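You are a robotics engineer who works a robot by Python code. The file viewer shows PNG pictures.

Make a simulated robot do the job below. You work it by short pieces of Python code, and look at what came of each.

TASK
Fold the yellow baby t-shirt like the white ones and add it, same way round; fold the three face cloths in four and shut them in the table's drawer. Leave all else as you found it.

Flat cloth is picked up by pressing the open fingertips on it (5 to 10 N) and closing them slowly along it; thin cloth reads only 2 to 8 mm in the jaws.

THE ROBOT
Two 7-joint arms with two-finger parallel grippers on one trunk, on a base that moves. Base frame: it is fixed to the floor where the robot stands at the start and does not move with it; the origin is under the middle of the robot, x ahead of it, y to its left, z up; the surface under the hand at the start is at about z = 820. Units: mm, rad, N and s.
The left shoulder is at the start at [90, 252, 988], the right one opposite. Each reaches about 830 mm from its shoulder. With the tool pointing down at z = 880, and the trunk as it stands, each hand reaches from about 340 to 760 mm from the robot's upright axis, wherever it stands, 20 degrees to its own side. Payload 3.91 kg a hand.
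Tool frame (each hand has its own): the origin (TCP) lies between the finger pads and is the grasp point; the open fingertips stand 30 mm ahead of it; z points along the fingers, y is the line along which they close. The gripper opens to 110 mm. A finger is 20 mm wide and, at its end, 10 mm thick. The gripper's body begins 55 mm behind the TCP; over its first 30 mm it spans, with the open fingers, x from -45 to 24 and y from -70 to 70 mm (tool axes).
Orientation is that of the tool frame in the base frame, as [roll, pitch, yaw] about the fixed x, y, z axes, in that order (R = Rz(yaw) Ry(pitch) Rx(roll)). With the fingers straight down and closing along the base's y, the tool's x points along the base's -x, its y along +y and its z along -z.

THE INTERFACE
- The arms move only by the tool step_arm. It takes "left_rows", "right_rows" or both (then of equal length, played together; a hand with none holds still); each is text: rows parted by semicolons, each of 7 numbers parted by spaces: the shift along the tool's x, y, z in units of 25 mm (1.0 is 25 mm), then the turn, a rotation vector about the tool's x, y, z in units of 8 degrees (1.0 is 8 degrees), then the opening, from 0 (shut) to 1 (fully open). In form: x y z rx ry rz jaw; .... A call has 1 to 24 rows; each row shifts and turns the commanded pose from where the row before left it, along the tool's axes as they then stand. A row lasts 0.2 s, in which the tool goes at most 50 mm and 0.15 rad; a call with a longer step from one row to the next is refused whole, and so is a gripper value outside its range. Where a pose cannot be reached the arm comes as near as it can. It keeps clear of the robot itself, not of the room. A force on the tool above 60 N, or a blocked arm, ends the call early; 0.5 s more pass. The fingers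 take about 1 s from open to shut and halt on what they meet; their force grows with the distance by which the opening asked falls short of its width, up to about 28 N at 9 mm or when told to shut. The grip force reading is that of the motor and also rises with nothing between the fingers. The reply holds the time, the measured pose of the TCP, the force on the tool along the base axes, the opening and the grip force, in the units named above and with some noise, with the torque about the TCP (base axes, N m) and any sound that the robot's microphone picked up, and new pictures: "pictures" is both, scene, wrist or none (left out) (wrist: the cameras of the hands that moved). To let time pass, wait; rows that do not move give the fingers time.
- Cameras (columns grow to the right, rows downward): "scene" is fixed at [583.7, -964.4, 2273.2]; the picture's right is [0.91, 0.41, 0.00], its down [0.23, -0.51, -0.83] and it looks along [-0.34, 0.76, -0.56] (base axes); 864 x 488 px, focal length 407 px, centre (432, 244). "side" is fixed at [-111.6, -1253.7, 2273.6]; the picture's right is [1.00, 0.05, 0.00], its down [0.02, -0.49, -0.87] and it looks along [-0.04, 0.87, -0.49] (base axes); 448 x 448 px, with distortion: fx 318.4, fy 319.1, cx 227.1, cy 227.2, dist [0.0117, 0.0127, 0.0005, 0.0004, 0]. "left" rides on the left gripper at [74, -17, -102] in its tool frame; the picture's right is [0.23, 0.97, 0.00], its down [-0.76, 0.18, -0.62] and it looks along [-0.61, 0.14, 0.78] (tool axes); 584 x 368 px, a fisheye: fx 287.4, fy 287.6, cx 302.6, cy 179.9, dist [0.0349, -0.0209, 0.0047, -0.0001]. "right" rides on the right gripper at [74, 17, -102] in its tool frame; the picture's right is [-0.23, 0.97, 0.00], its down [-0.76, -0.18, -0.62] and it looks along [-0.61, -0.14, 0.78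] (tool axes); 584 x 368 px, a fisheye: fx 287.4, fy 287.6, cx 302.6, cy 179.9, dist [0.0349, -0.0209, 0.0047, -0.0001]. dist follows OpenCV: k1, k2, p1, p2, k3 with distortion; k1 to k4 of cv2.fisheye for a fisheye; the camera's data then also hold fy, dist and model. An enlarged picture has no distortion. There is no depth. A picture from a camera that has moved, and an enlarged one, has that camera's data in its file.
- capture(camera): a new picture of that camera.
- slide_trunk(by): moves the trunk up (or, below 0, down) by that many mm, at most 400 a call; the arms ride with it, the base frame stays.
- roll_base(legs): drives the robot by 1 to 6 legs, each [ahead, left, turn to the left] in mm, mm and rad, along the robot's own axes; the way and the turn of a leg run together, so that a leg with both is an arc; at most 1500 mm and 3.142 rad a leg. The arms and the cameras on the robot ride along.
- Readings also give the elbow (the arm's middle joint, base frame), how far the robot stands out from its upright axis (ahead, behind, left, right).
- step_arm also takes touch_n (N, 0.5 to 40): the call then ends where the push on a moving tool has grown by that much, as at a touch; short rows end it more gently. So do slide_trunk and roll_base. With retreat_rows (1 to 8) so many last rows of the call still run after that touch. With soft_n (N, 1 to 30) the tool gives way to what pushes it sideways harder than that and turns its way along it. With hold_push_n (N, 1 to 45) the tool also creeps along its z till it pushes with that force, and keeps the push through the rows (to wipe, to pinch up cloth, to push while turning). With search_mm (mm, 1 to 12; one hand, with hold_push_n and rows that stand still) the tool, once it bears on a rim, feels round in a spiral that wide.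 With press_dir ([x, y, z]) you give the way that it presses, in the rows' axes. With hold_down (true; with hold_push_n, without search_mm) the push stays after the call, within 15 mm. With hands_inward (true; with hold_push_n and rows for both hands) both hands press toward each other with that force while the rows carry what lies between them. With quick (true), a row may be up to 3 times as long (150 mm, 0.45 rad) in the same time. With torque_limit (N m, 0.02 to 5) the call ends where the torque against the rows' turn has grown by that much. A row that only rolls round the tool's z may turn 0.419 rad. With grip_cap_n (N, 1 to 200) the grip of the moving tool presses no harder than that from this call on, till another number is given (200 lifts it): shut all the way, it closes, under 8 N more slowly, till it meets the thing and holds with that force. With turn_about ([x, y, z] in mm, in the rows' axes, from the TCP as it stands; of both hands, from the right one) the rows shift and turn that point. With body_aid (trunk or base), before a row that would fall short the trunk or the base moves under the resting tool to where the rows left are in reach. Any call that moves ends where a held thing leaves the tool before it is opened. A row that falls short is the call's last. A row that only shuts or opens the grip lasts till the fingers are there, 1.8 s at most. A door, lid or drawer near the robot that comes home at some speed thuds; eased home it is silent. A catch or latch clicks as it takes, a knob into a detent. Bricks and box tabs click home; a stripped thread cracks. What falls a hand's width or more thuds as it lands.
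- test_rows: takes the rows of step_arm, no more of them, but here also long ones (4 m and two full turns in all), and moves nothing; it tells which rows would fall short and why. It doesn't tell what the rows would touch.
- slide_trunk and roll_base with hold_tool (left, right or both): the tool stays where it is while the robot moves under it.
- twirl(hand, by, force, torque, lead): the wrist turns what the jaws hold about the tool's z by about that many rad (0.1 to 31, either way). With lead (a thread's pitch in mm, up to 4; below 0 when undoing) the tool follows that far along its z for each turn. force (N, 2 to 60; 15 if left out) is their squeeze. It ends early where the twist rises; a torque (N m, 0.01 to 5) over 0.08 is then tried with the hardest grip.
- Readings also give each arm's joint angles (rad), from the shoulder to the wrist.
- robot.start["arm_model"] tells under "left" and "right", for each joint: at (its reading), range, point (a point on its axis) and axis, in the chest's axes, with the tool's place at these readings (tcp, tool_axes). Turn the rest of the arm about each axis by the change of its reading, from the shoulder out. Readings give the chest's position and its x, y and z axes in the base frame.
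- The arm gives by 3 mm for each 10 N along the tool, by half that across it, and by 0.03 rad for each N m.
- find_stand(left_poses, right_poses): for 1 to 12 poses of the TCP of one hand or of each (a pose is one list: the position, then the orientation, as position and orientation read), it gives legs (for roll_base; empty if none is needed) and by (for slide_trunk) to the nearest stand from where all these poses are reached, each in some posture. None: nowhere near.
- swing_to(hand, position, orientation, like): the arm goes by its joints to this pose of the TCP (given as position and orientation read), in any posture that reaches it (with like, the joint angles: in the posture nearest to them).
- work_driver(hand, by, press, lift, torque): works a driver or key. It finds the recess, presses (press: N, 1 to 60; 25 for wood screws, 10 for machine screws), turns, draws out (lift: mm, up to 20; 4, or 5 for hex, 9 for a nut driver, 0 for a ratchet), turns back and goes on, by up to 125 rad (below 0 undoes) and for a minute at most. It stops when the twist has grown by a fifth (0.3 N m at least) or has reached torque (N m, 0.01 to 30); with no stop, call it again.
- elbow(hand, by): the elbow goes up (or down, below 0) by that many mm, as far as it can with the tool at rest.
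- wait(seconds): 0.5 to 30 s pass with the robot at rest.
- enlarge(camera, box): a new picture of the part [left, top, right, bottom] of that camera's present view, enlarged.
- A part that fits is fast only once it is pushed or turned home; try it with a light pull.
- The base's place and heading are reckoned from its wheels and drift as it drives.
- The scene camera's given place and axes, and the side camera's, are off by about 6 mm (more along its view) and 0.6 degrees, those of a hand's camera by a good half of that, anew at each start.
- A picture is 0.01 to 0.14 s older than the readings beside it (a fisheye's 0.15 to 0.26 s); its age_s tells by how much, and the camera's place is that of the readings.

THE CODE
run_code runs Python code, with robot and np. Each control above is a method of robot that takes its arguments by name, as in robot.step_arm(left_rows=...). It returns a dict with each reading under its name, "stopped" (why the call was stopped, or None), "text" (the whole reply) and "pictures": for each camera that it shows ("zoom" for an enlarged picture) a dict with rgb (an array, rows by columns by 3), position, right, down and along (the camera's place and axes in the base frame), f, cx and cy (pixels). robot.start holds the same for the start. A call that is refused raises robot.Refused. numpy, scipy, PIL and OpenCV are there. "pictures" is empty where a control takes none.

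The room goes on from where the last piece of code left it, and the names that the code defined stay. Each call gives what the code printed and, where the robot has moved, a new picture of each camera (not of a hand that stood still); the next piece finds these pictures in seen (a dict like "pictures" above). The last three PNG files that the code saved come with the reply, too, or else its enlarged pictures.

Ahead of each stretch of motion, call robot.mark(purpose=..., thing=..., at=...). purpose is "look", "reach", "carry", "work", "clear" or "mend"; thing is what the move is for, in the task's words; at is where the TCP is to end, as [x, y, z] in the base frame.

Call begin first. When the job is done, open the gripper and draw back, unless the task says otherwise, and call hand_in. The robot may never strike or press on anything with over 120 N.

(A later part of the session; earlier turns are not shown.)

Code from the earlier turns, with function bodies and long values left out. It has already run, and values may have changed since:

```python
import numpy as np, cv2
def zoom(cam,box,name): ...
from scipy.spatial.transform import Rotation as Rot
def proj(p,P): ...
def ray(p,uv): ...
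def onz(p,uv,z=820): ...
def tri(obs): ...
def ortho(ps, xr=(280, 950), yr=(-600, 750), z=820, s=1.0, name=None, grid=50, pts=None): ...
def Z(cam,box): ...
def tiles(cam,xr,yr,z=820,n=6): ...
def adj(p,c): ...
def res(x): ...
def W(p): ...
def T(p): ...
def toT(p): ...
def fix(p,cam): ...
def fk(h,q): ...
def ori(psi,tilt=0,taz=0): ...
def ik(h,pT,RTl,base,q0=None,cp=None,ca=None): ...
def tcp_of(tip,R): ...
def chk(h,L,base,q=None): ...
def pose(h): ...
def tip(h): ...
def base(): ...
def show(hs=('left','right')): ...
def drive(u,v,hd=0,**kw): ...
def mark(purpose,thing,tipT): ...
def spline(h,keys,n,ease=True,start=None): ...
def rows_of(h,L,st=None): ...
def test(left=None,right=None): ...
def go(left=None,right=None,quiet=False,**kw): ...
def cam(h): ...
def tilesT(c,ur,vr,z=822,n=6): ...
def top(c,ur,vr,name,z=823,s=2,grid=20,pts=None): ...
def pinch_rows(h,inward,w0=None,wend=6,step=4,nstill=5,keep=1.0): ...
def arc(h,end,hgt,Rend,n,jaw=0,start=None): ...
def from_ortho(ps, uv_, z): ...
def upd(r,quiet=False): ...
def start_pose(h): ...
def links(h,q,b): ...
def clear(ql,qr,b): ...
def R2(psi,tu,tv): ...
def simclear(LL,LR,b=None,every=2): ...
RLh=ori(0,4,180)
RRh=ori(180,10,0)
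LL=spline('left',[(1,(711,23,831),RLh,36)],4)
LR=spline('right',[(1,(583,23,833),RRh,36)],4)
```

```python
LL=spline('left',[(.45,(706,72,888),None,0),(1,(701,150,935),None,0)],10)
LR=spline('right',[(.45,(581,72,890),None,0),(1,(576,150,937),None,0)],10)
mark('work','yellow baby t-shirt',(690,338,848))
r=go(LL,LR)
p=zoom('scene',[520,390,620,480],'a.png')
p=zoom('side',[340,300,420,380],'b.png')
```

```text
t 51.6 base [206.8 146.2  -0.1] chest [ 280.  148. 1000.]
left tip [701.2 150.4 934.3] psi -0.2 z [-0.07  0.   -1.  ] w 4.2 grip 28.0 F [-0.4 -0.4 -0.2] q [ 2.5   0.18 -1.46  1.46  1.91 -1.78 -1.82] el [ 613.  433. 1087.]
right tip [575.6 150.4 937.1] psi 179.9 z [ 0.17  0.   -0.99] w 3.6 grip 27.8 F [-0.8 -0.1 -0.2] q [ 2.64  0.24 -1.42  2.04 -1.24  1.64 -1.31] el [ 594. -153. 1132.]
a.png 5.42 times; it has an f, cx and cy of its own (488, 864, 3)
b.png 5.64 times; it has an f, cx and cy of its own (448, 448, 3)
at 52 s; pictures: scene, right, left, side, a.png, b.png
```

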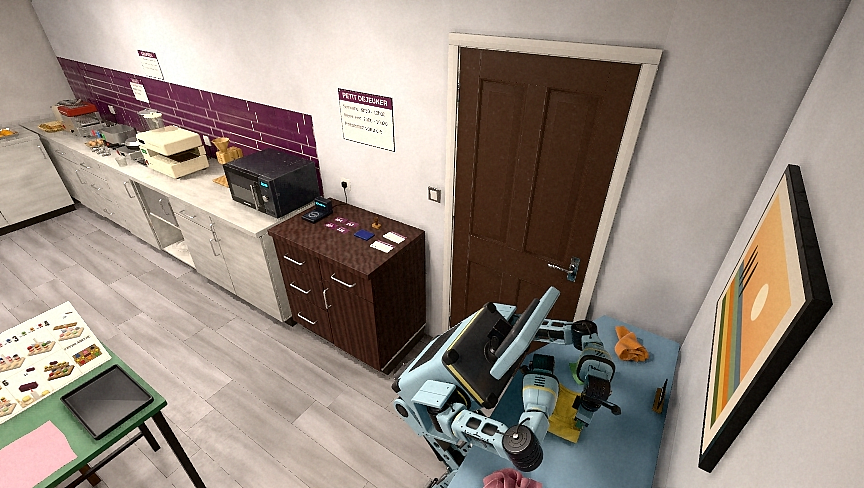

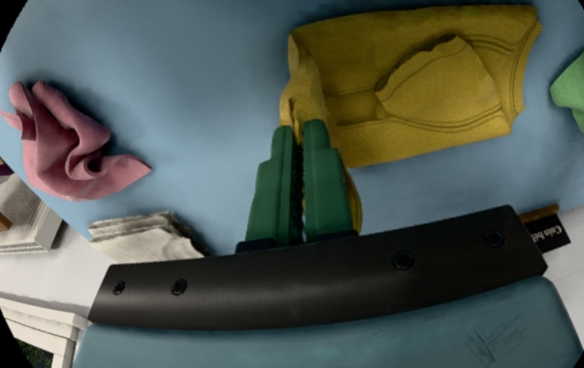

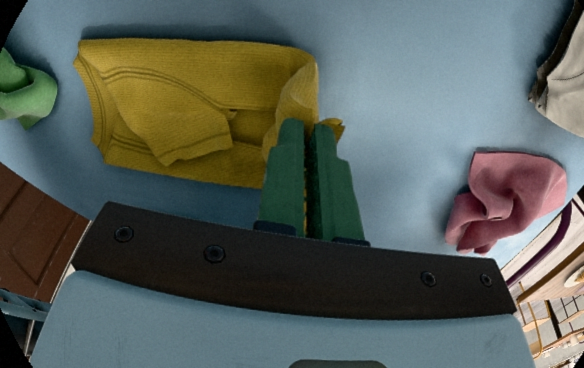

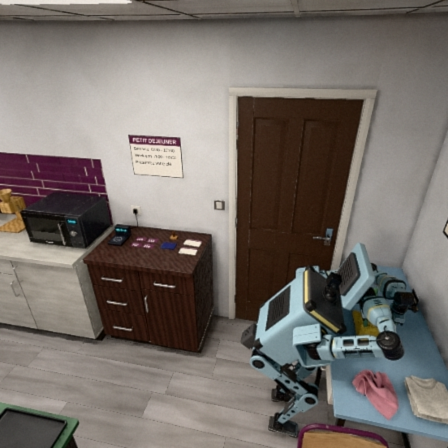

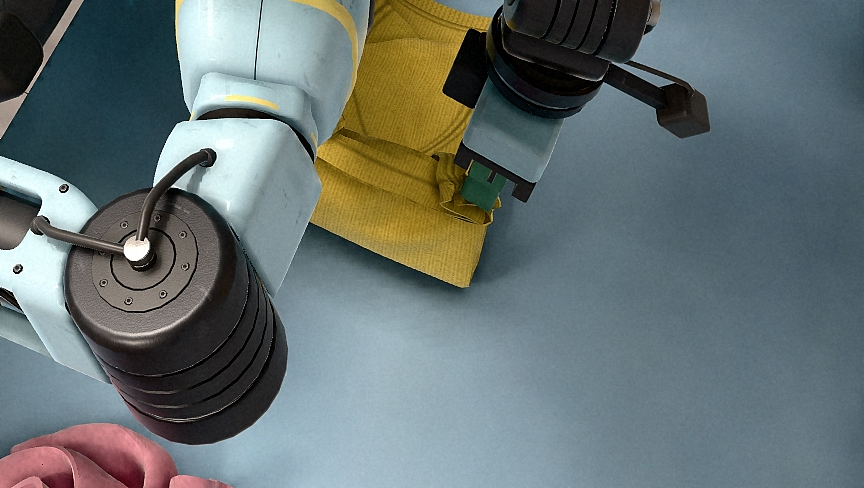

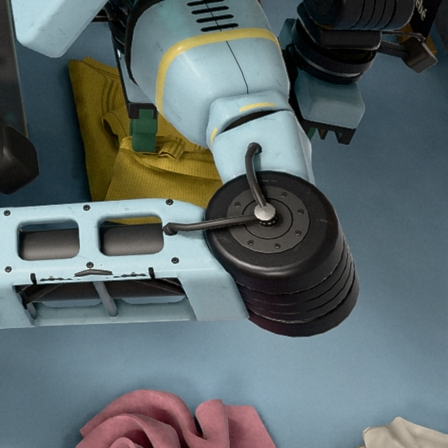

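```python
r=drive(207,252,0)
RLe=R2(0,-4,-22); RRe=R2(180,10,-22)
LL=spline('left',[(.55,(693,310,893),None,0),(1,(690,336,850),RLe,0)],10)
LR=spline('right',[(.55,(568,310,895),None,0),(1,(565,336,852),RRe,0)],10)
LL=[(p,start_pose('left')[1]@Rot.from_rotvec((i+1)/10*Rot.from_matrix(start_pose('left')[1].T@RLe).as_rotvec()).as_matrix(),0) for i,(p,R,j) in enumerate(LL)]
LR=[(p,start_pose('right')[1]@Rot.from_rotvec((i+1)/10*Rot.from_matrix(start_pose('right')[1].T@RRe).as_rotvec()).as_matrix(),0) for i,(p,R,j) in enumerate(LR)]
print(RLe[:,2],RRe[:,2])
simclear(LL,LR); test(LL,LR)
pl=top('left',(500,780),(120,420),'a.png',s=2.6,z=828); pr=top('right',(500,780),(120,420),'b.png',s=2.6,z=828)
```

```text
>> stopped in leg 1: the robot was blocked (the scanner: something stands in the base's way); the commanded pose is now the measured one ['stops so far: 1', "stopped in leg 1: the robot was blocked (the scanner: something stands in the base's way); the commanded pose is now the measured one"]
t 55.6 base [203.  210.8   0.3] chest [ 279.  209. 1000.]
left tip [701.5 211.7 934.2] psi -0.1 z [-0.07  0.   -1.  ] w 4.2 grip 28.2 F [-0.2 -0.1  0. ] q [ 2.5   0.18 -1.46  1.45  1.91 -1.78 -1.82] el [ 612.  494. 1087.]
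right tip [575.4 211.7 937.1] psi -179.9 z [ 0.17  0.   -0.99] w 3.6 grip 28.1 F [-0.4  0.  -0.2] q [ 2.64  0.24 -1.42  2.04 -1.24  1.64 -1.31] el [ 595.  -92. 1132.]
[-0.06975647 -0.37369407 -0.92492528] [ 0.17364818 -0.36891548 -0.91309785]
[(0, 0, 0, 44), (2, 0, 0, 43), (4, 0, 0, 39), (6, 0, 0, 35), (8, 0, 0, 31), (9, 0, 0, 30)]
[ 2.21  0.77 -1.38  1.89  1.87 -1.44 -2.03] [ 2.48 -0.38 -1.58  1.46 -1.38  1.91 -1.35]
left 10 rows, max step [24.161  0.039]
right 10 rows, max step [24.187  0.039]
right hand would fall short: row 6, 7, 8, 9, 10 (row 6: the arm would meet the robot's body; short by 11.0 mm and 0.035 rad; no clear posture reaches the last pose from here; it does with the base 0.0 mm ahead and 100.0 to the left; it does with the tool turned by [0.506, -0.052, 0.087] rad about the base axes; with body_aid the robot looks for a place from which the rows are in reach)
at 56 s; pictures: scene, right, left, side, a.png, b.png
```

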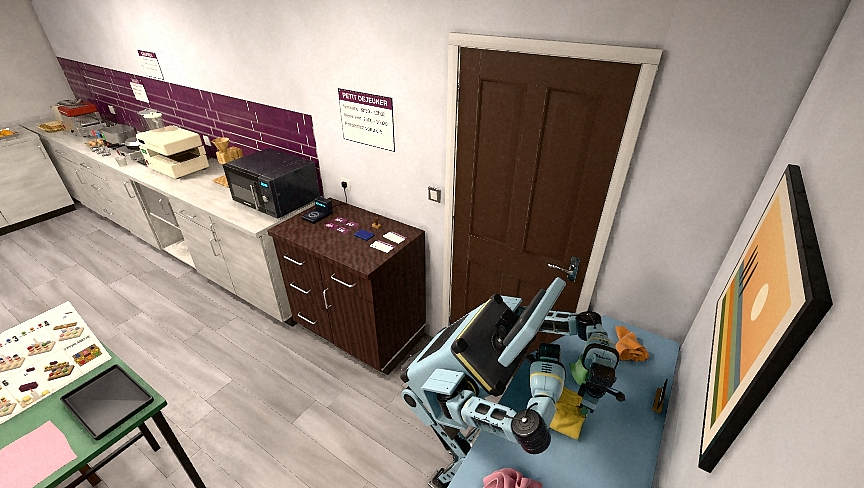

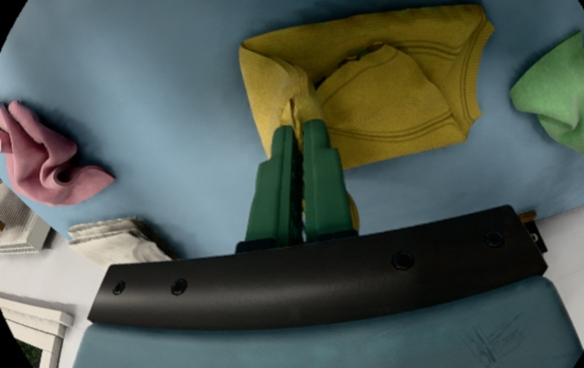

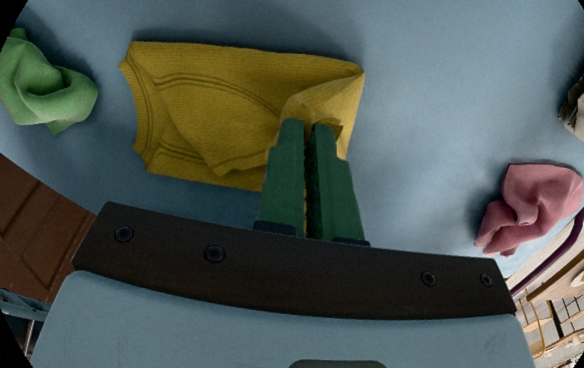

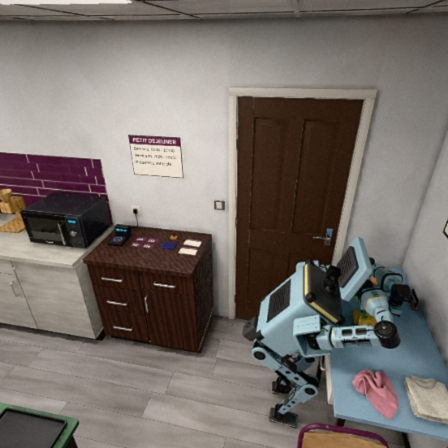

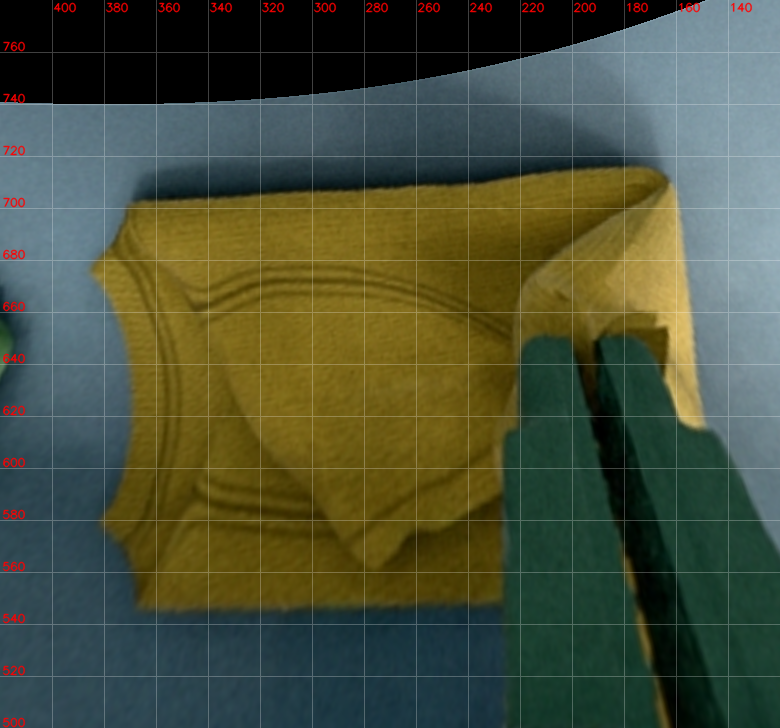

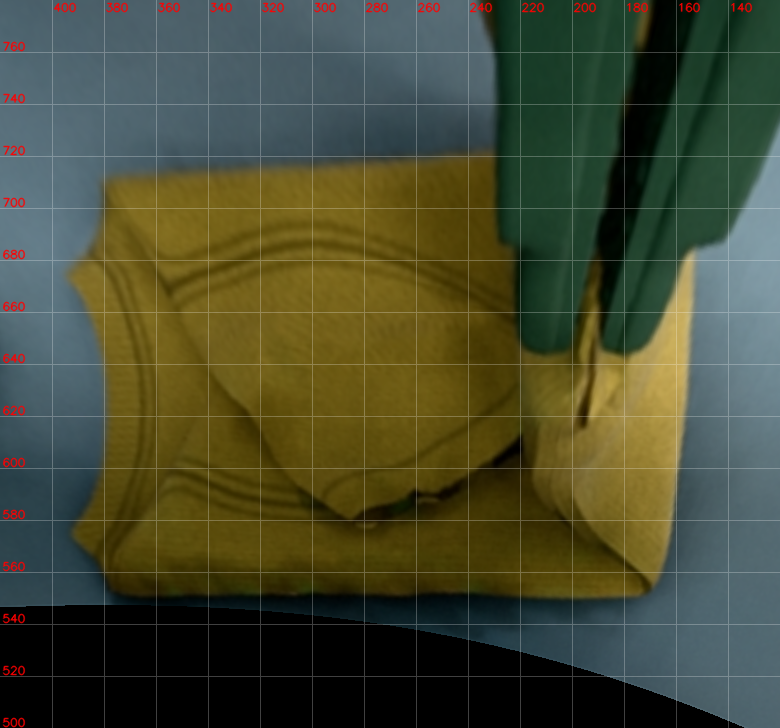

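```python
def spl(h,keys,Rend,n,jaw=None):
    L=spline(h,keys,n); R0=start_pose(h)[1]; rv=Rot.from_matrix(R0.T@Rend).as_rotvec()
    return [(p,R0@Rot.from_rotvec(rv*(lambda t:.5*t+.5*t*t*(3-2*t))((i+1)/n)).as_matrix(),j) for i,(p,R,j) in enumerate(L)]
for tl,tr in[(-15,-6),(-15,0)]:
    LL=spl('left',[(.55,(694,298,903),None,0),(1,(690,338,850),None,0)],R2(0,-4,tl),12)
    LR=spl('right',[(.55,(569,298,905),None,0),(1,(565,338,852),None,0)],R2(180,10,tr),12)
    test(LL,LR)
    test(LL+[((690,410,850),R2(0,-4,0),40)],LR+[((565,410,852),R2(180,10,20),40)])
```

```text
left 12 rows, max step [17.006  0.027]
right 12 rows, max step [16.593  0.011]
right hand would fall short: row 10, 11, 12 (row 10: the arm would meet the robot's body; short by 3.0 mm and 0.0 rad; the last pose is in reach with the trunk moved by 50.0 mm; with body_aid the robot looks for a place from which the rows are in reach)
left 13 rows, max step [64.262  0.262]
right 13 rows, max step [58.829  0.454]
right hand would fall short: row 10, 11, 12, 13 (row 10: the arm would meet the robot's body; short by 3.0 mm and 0.0 rad; another posture of the arm reaches the last pose; with body_aid the robot looks for a place from which the rows are in reach)
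left 12 rows, max step [17.006  0.027]
right 12 rows, max step [16.307  0.001]
every row is in reach
left 13 rows, max step [64.262  0.262]
right 13 rows, max step [61.921  0.349]
every row is in reach
at 56 s; pictures: scene, side
```

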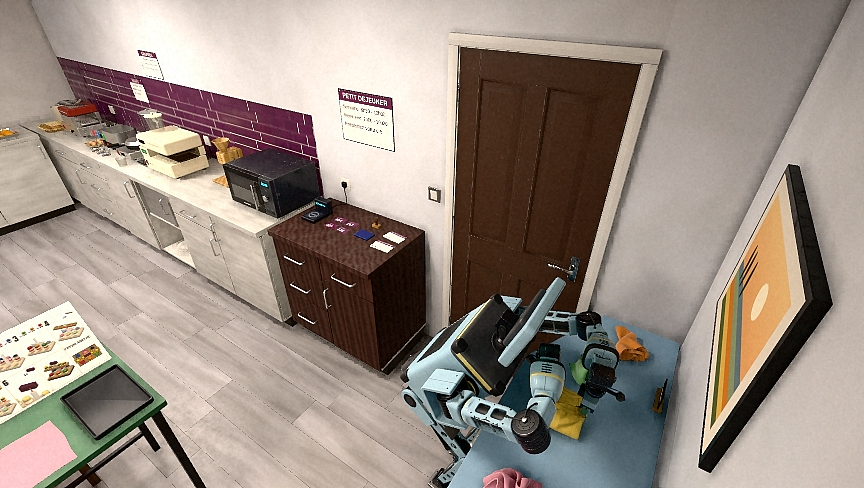

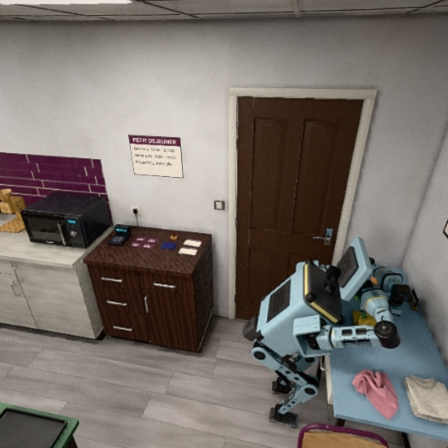

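```python
LL=spl('left',[(.55,(694,298,903),None,0),(1,(690,338,850),None,0)],R2(0,-4,-8),12)
LR=spl('right',[(.55,(569,298,905),None,0),(1,(565,338,853),None,0)],R2(180,10,0),12)
r=go(LL,LR)
pl=top('left',(500,780),(140,440),'a.png',s=2.6,z=835); pr=top('right',(500,780),(140,440),'b.png',s=2.6,z=835)
p=zoom('scene',[530,370,620,440],'c.png')
```

```text
>> None ['stops so far: 1']
t 58.3 base [203.  210.8   0.3] chest [ 279.  209. 1000.]
left tip [690.  338.  850.4] psi -0.5 z [-0.07 -0.14 -0.99] w 4.0 grip 27.8 F [-0.3 -0.2  0. ] q [ 2.3   0.66 -1.45  1.87  1.81 -1.61 -1.92] el [ 573.  643. 1018.]
right tip [565.2 337.7 852.5] psi -180.0 z [ 0.18  0.01 -0.98] w 3.6 grip 28.6 F [-0.6 -0.5  0.1] q [ 2.55 -0.15 -1.58  1.78 -1.42  1.5  -1.22] el [ 602.   38. 1097.]
c.png 6.97 times; it has an f, cx and cy of its own (488, 864, 3)
at 58 s; pictures: scene, right, left, side, a.png, b.png, c.png
```

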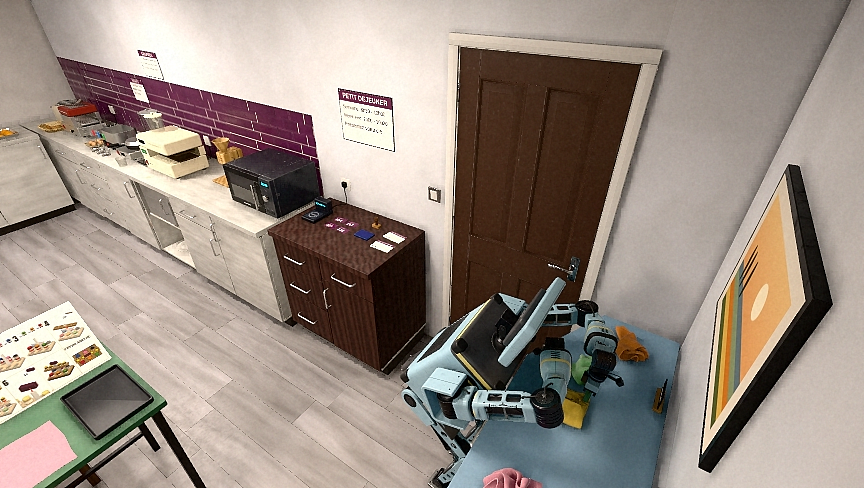

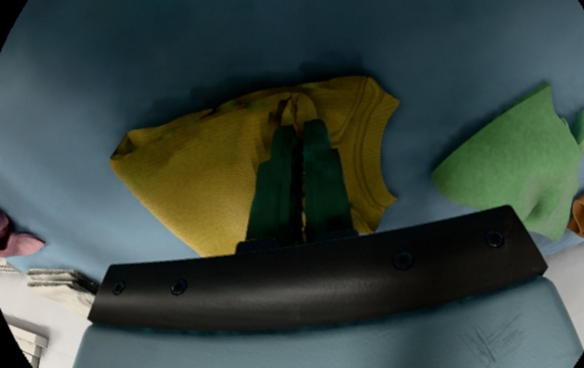

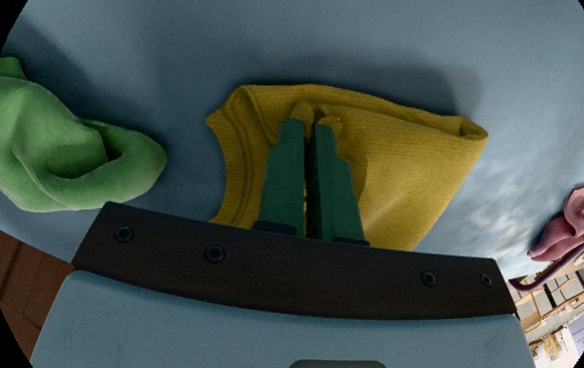

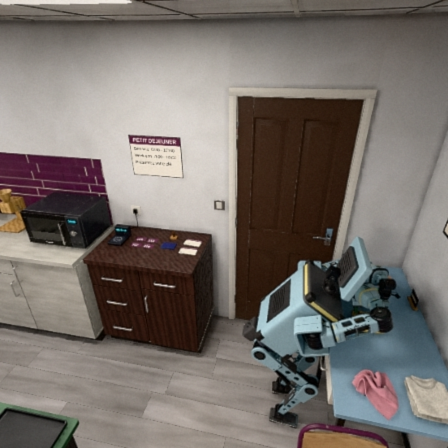

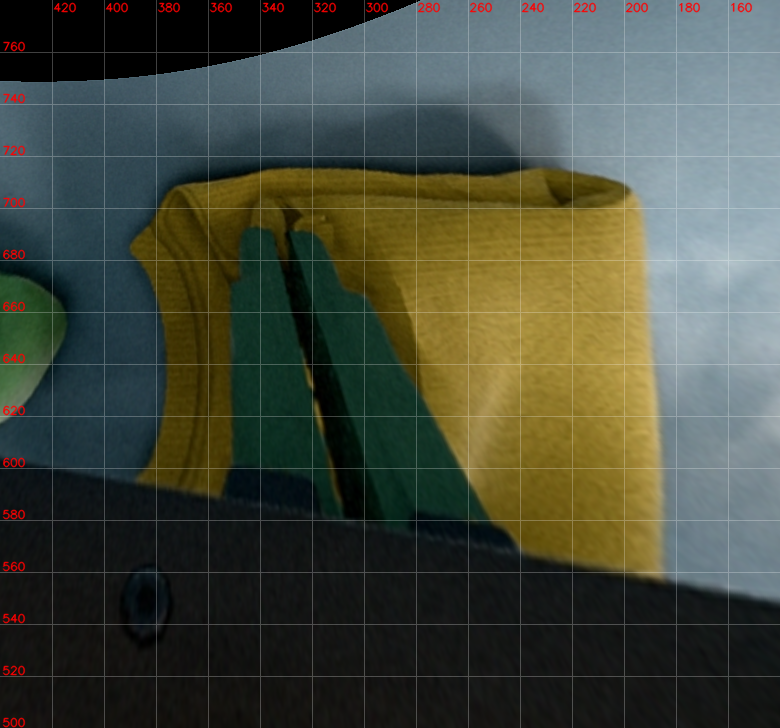

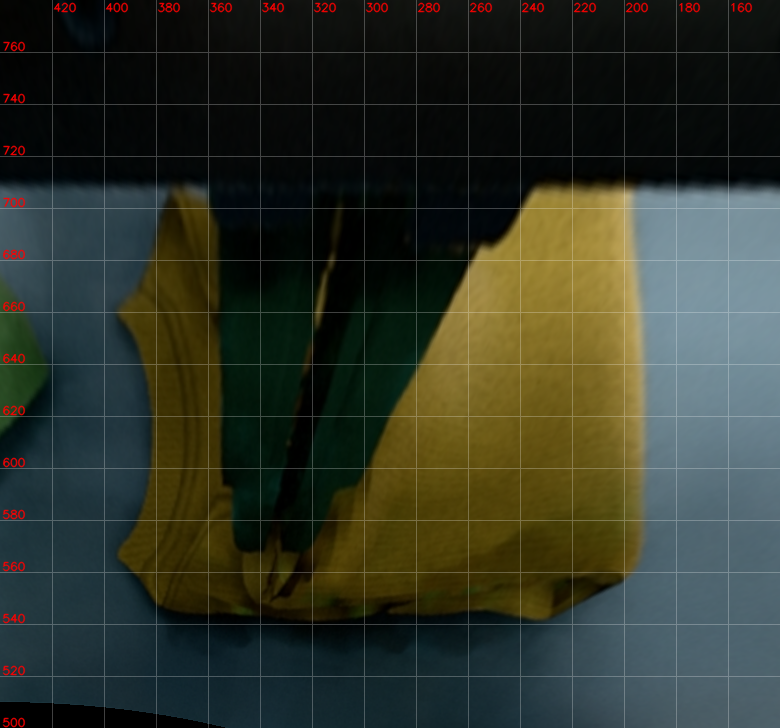

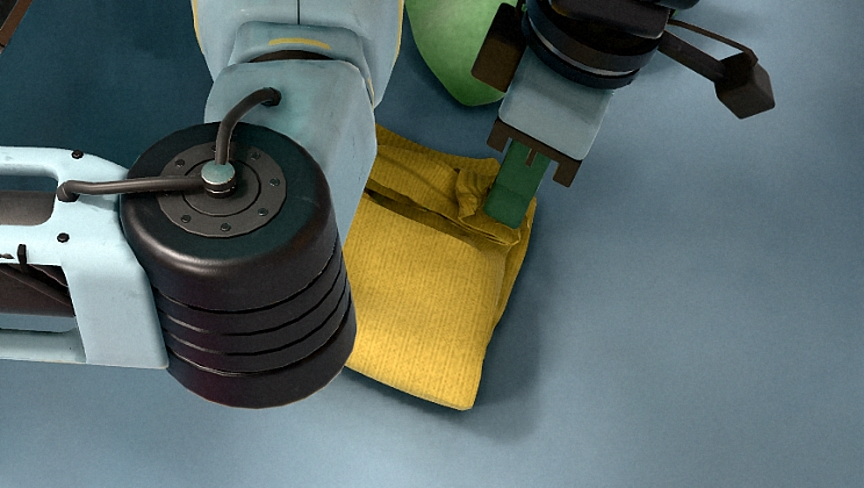

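```python
psc=top('scene',(500,780),(140,440),'a.png',s=2.6,z=835)
zl=toT(zoom('left',[200,60,500,260],'b.png')); zr=toT(zoom('right',[100,50,400,250],'c.png'))
print(zl['position'],zr['position'])
```

```text
b.png 1.61 times; it has an f, cx and cy of its own (584, 584, 3)
c.png 1.58 times; it has an f, cx and cy of its own (584, 584, 3)
[773.09695078 372.16416364 972.3       ] [468.97182021 354.04939182 968.9       ]
at 58 s; pictures: a.png, b.png, c.png
```

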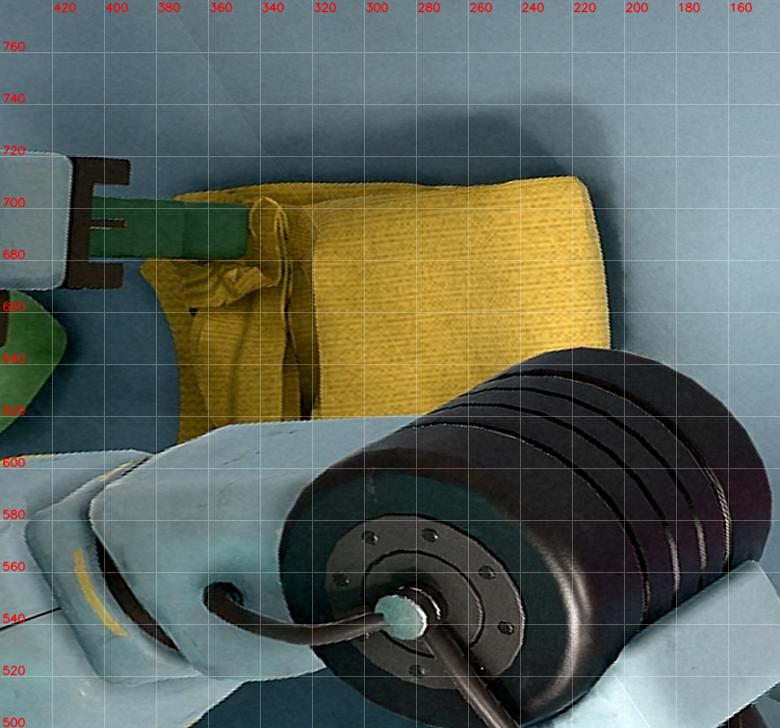

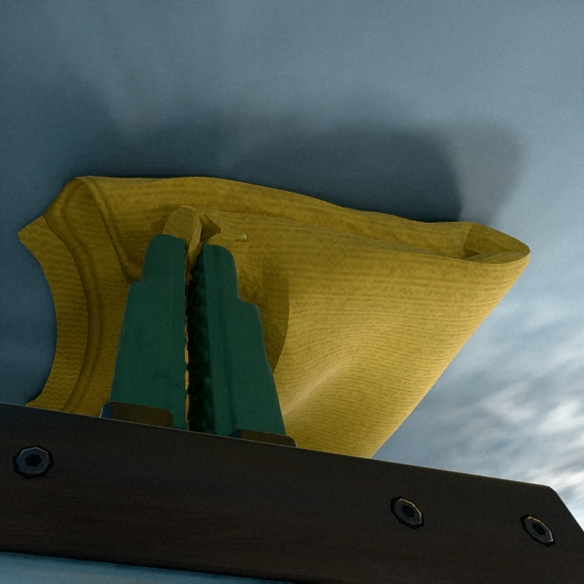

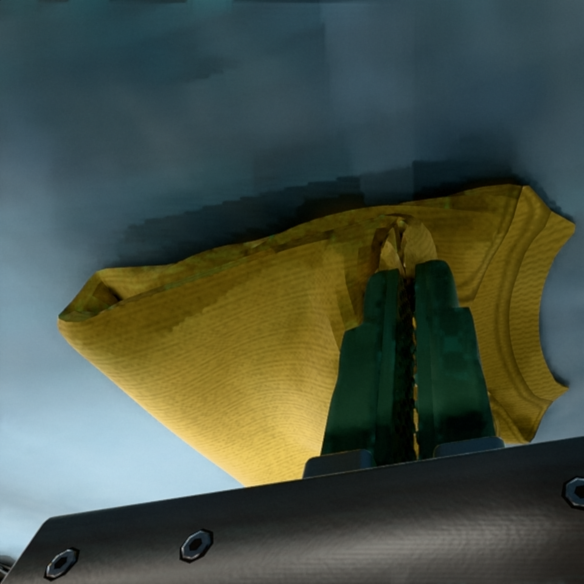

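```python
def by_finger(pt,R,w,toward):
    """tip centre when the finger on the side 'toward' has its inner tip edge at pt"""
    y=R[:,1]*np.sign(R[:,1]@np.array(toward,float)); return np.array(pt,float)-y*w/2
def K(s,pt,R,w,toward): return (s,by_finger(pt,R,w,toward),R,w)
bk=(0,-1,0)
LL=spline('left',[K(.15,(690,324,857),R2(0,-4,0),28,bk),K(.33,(686,303,857),R2(0,-4,0),50,bk),K(.5,(686,325,852),R2(0,-4,4),48,bk),K(.82,(686,388,847),R2(0,-4,12),30,bk),K(1,(688,398,885),R2(0,-4,12),30,bk)],20)
LR=spline('right',[K(.15,(565,324,859),R2(180,10,0),28,bk),K(.33,(569,305,860),R2(180,10,3),50,bk),K(.5,(569,325,856),R2(180,10,8),48,bk),K(.82,(569,386,852),R2(180,10,22),30,bk),K(1,(566,385,890),R2(180,10,22),30,bk)],20)
simclear(LL,LR); test(LL,LR)
```

```text
[(0, 0, 0, 49), (2, 0, 0, 44), (4, 0, 0, 41), (6, 0, 0, 38), (8, 0, 0, 39), (10, 0, 0, 41), (12, 0, 0, 42), (14, 0, 0, 41), (16, 0, 0, 41), (18, 0, 0, 42), (19, 0, 0, 42)]
[ 2.45  0.64 -1.54  1.82  1.8  -1.91 -1.94] [ 2.51 -0.09 -1.47  1.81 -1.57  1.28 -1.14]
left 20 rows, max step [11.155  0.042]
right 20 rows, max step [11.461  0.048]
every row is in reach
at 58 s; pictures: scene, side
```

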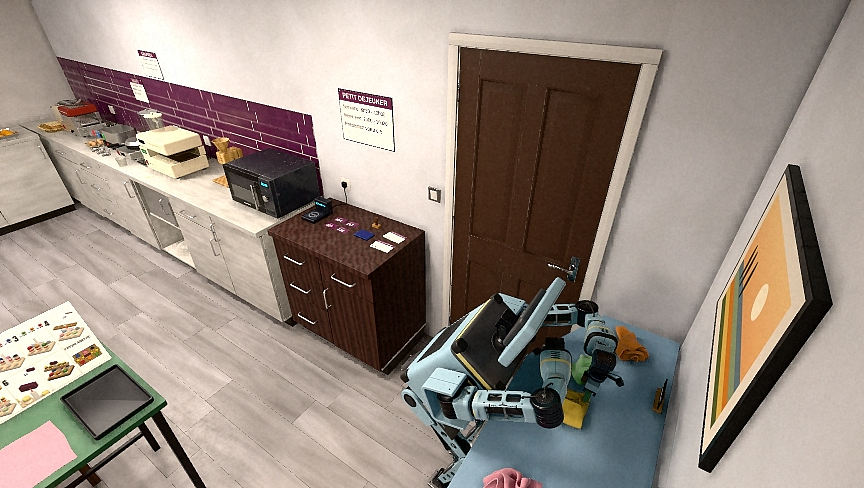

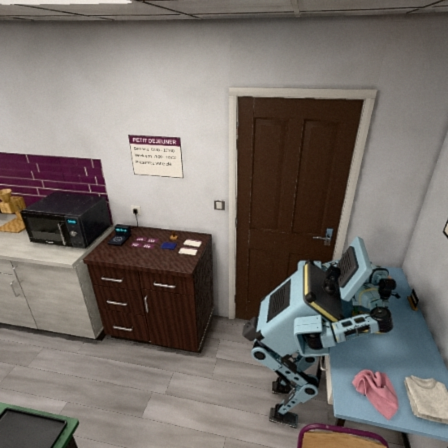

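```python
mark('work','yellow baby t-shirt',(688,412,888))
r=go(LL,LR)
psc=top('scene',(500,780),(140,440),'a.png',s=2.6,z=838)
zl=toT(zoom('left',[250,60,550,260],'b.png')); zr=toT(zoom('right',[60,50,360,250],'c.png'))
```

```text
>> None ['stops so far: 1']
t 62.8 base [203.  210.8   0.3] chest [ 279.  209. 1000.]
left tip [687.6 412.7 888.5] psi 0.8 z [-0.07  0.21 -0.98] w 31.9 grip 0.1 F [-0.4 -0.1 -0.3] q [ 2.57  0.65 -1.69  1.84  1.86 -1.81 -1.96] el [ 559.  640. 1087.]
right tip [566.4 398.7 895.4] psi 176.4 z [ 0.17  0.36 -0.91] w 30.9 grip 0.0 F [ 0.  -0.1  0.4] q [ 2.51 -0.1  -1.48  1.81 -1.56  1.27 -1.14] el [ 609.   21. 1091.]
b.png 1.42 times; it has an f, cx and cy of its own (584, 584, 3)
c.png 1.43 times; it has an f, cx and cy of its own (584, 584, 3)
at 63 s; pictures: scene, right, left, side, a.png, b.png, c.png
```

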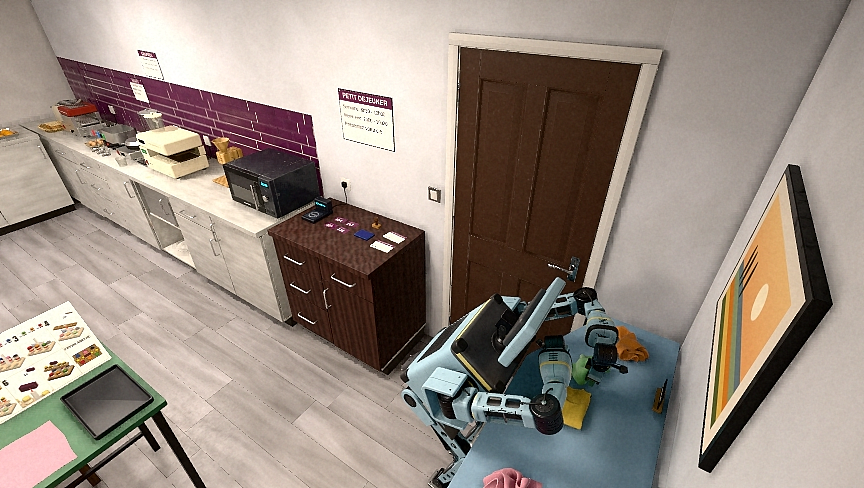

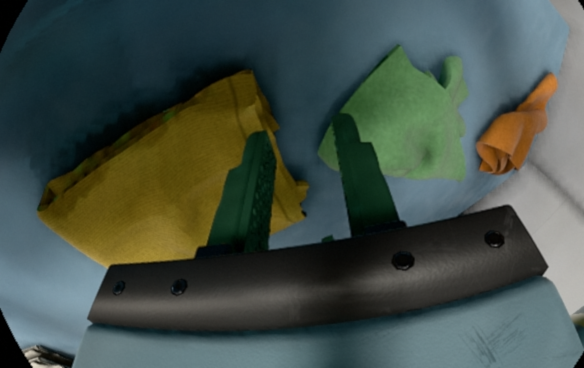

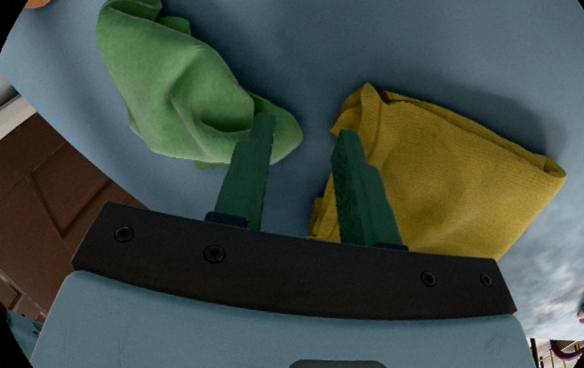

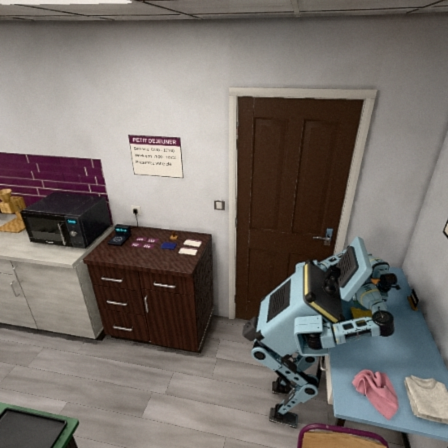

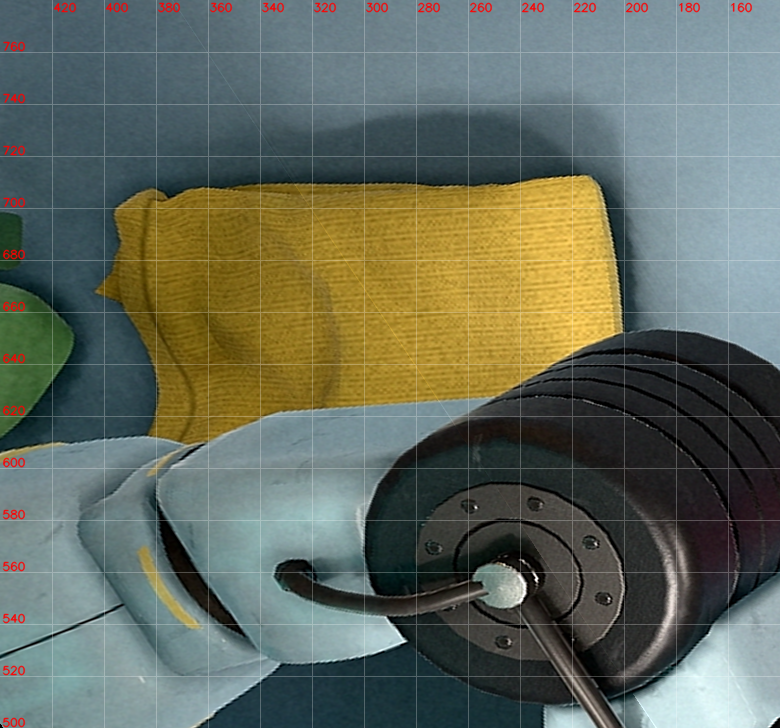

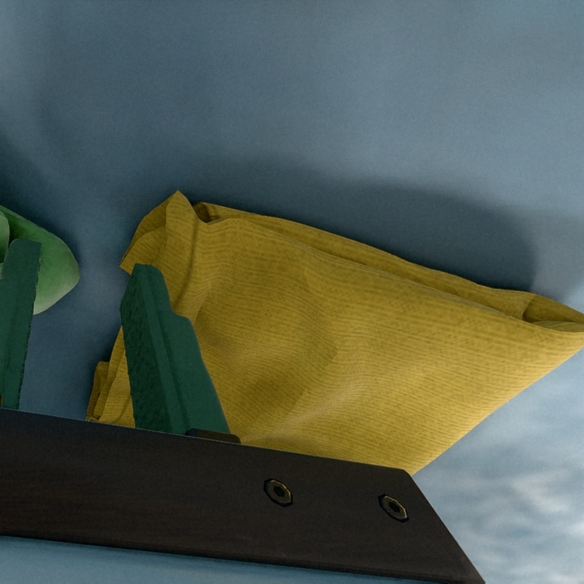

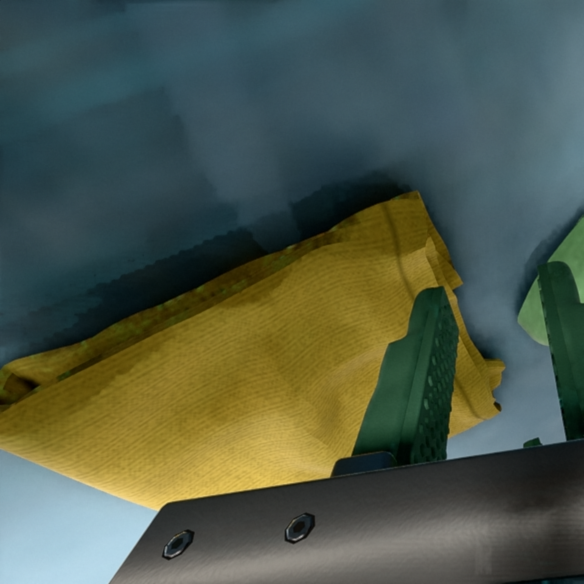

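```python
RLg=R2(90,-8,0); RRg=R2(90,-8,15)
print(RLg[:,2],RRg[:,2],RRg[:,1])
LL=spline('left',[(.45,(692,395,892),R2(35,-6,4),45),(1,(687,352,872),RLg,55)],16)
LR=spline('right',[(.55,(600,270,900),R2(130,2,18),45),(1,(687,234,874),RRg,55)],16)
simclear(LL,LR); test(LL,LR)
for b in [(210,-40,0),(205,-40,-10),(205,-20,-15)]:
    q={'left':np.array([2.4,.3,-1.5,1.3,1.6,-1.6,-.5]),'right':np.array([2.5,.4,-1.7,1.5,-1.4,1.5,-.5])}; print(b)
    for u,z,tu in[(895,1010,25),(860,945,35),(780,880,40),(730,875,10)]:
        e={}
        for h,v,tv in(('left',-90,0),('right',-208,15)):
            R=R2(90,tu,tv); q[h],e[h],el=ik(h,tcp_of((u,v,z),R),R,b,q[h])
        print(u,'err',np.round([e['left'],e['right']],1),'clear %.0f'%clear(q['left'],q['right'],b),np.round(q['left'],2),np.round(q['right'],2),np.round(el))
```

```text
[-0.1391731   0.         -0.99026807] [-0.1391731   0.25630024 -0.9565255 ] [ 0.99026807  0.03602065 -0.13443089]
[(0, 0, 0, 47), (2, 0, 0, 50), (4, 0, 0, 49), (6, 0, 0, 50), (8, 0, 0, 56), (10, 0, 0, 59), (12, 0, 0, 34), (14, 0, 0, 11), (15, 0, 0, 7)]
[ 2.62  0.56 -1.81  1.76  2.04 -1.56 -0.44] [ 2.41  0.31 -1.55  1.61 -1.17  1.43 -0.28]
left 16 rows, max step [6.225 0.135]
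right 16 rows, max step [18.058  0.124]
every row is in reach
(210, -40, 0)
895 err [0. 0.] clear 4 [ 2.61 -0.21 -1.53  0.62  1.51 -1.57 -0.75] [ 2.61  0.55 -1.57  1.28 -1.42  1.38 -0.75] [ 573. -442. 1105.]
860 err [0. 0.] clear 1 [ 2.53  0.03 -1.6   1.29  1.31 -1.46 -0.29] [ 2.53  0.75 -1.61  1.75 -1.72  1.19 -0.42] [ 549. -497. 1071.]
780 err [0. 0.] clear -1 [ 2.48  0.1  -1.67  1.74  1.13 -1.51  0.1 ] [ 2.44  0.91 -1.65  2.19 -2.04  1.18 -0.07] [ 520. -537. 1037.]
730 err [0. 0.] clear 6 [ 2.39  0.08 -1.48  1.51  1.58 -1.66 -0.14] [ 2.41  0.86 -1.53  1.96 -1.41  1.39 -0.43] [ 533. -524. 1038.]
(205, -40, -10)
895 err [0. 0.] clear 4 [ 2.6   0.14 -1.54  1.01  1.48 -1.63 -0.55] [ 2.57  0.22 -1.54  0.96 -1.38  1.36 -0.92] [ 544. -400. 1108.]
860 err [0. 0.] clear 1 [ 2.53  0.29 -1.6   1.51  1.27 -1.54 -0.19] [ 2.5   0.46 -1.6   1.52 -1.67  1.13 -0.53] [ 521. -474. 1077.]
780 err [0. 0.] clear -1 [ 2.46  0.33 -1.66  1.91  1.11 -1.61  0.18] [ 2.41  0.64 -1.63  2.   -2.02  1.11 -0.15] [ 493. -524. 1042.]
730 err [0. 0.] clear 6 [ 2.38  0.32 -1.48  1.7   1.58 -1.69 -0.02] [ 2.37  0.57 -1.49  1.75 -1.42  1.39 -0.53] [ 508. -507. 1038.]
(205, -20, -15)
895 err [0. 0.] clear 4 [ 2.6   0.24 -1.54  1.1   1.47 -1.66 -0.47] [ 2.56  0.08 -1.53  0.76 -1.35  1.37 -1.05] [ 528. -363. 1105.]
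860 err [0. 0.] clear 1 [ 2.53  0.37 -1.6   1.56  1.27 -1.58 -0.14] [ 2.48  0.36 -1.59  1.41 -1.63  1.1  -0.63] [ 501. -452. 1075.]
780 err [0. 0.] clear -1 [ 2.47  0.39 -1.67  1.95  1.12 -1.65  0.23] [ 2.39  0.56 -1.62  1.91 -1.98  1.07 -0.24] [ 468. -509. 1041.]
730 err [0. 0.] clear 6 [ 2.39  0.39 -1.48  1.75  1.59 -1.71  0.05] [ 2.36  0.48 -1.49  1.66 -1.41  1.4  -0.62] [ 486. -489. 1037.]
at 63 s; pictures: scene, side
```

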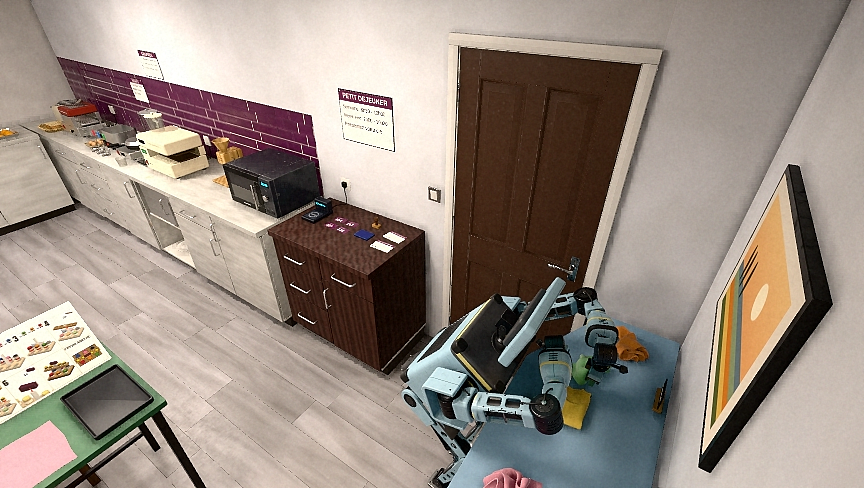

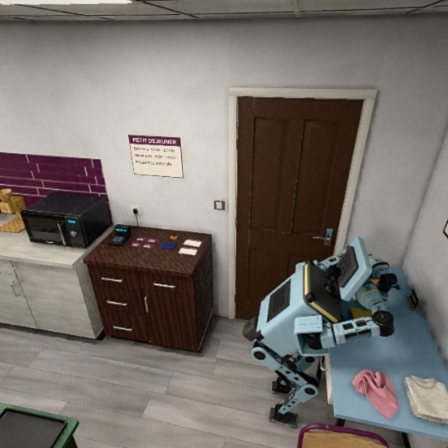

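```python
TVL,TVR=-7,18
RLg=R2(90,-8,TVL); RRg=R2(90,-8,TVR)
LL=spline('left',[(.45,(692,395,892),R2(35,-6,2),45),(1,(687,356,872),RLg,55)],16)
LR=spline('right',[(.55,(600,270,900),R2(130,2,20),45),(1,(687,232,876),RRg,55)],16)
simclear(LL,LR)
mark('reach','yellow baby t-shirt',(687,356,828))
r=go(LL,LR)
pl=top('left',(520,780),(160,440),'a.png',s=2.8,z=830); pr=top('right',(520,780),(160,440),'b.png',s=2.8,z=830)
p=zoom('scene',[530,350,640,440],'c.png')
```

```text
[(0, 0, 0, 48), (2, 0, 0, 50), (4, 0, 0, 50), (6, 0, 0, 52), (8, 0, 0, 63), (10, 0, 0, 71), (12, 0, 0, 57), (14, 0, 0, 42), (15, 0, 0, 39)]
[ 2.6   0.65 -1.78  1.79  2.06 -1.49 -0.49] [ 2.39  0.34 -1.53  1.64 -1.17  1.4  -0.29]
>> None ['stops so far: 1']
t 66.7 base [203.  210.8   0.3] chest [ 279.  209. 1000.]
left tip [686.7 356.1 871.8] psi 90.1 z [-0.14 -0.12 -0.98] w 55.6 grip 0.0 F [-0.7  0.1  0. ] q [ 2.59  0.66 -1.77  1.82  2.05 -1.5  -0.48] el [ 555.  645. 1089.]
right tip [686.9 231.5 876.1] psi 89.9 z [-0.14  0.3  -0.94] w 54.0 grip 0.0 F [0.8 0.3 0. ] q [ 2.39  0.34 -1.52  1.65 -1.18  1.41 -0.27] el [ 616. -124. 1048.]
c.png 5.42 times; it has an f, cx and cy of its own (488, 864, 3)
at 67 s; pictures: scene, right, left, side, a.png, b.png, c.png
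```

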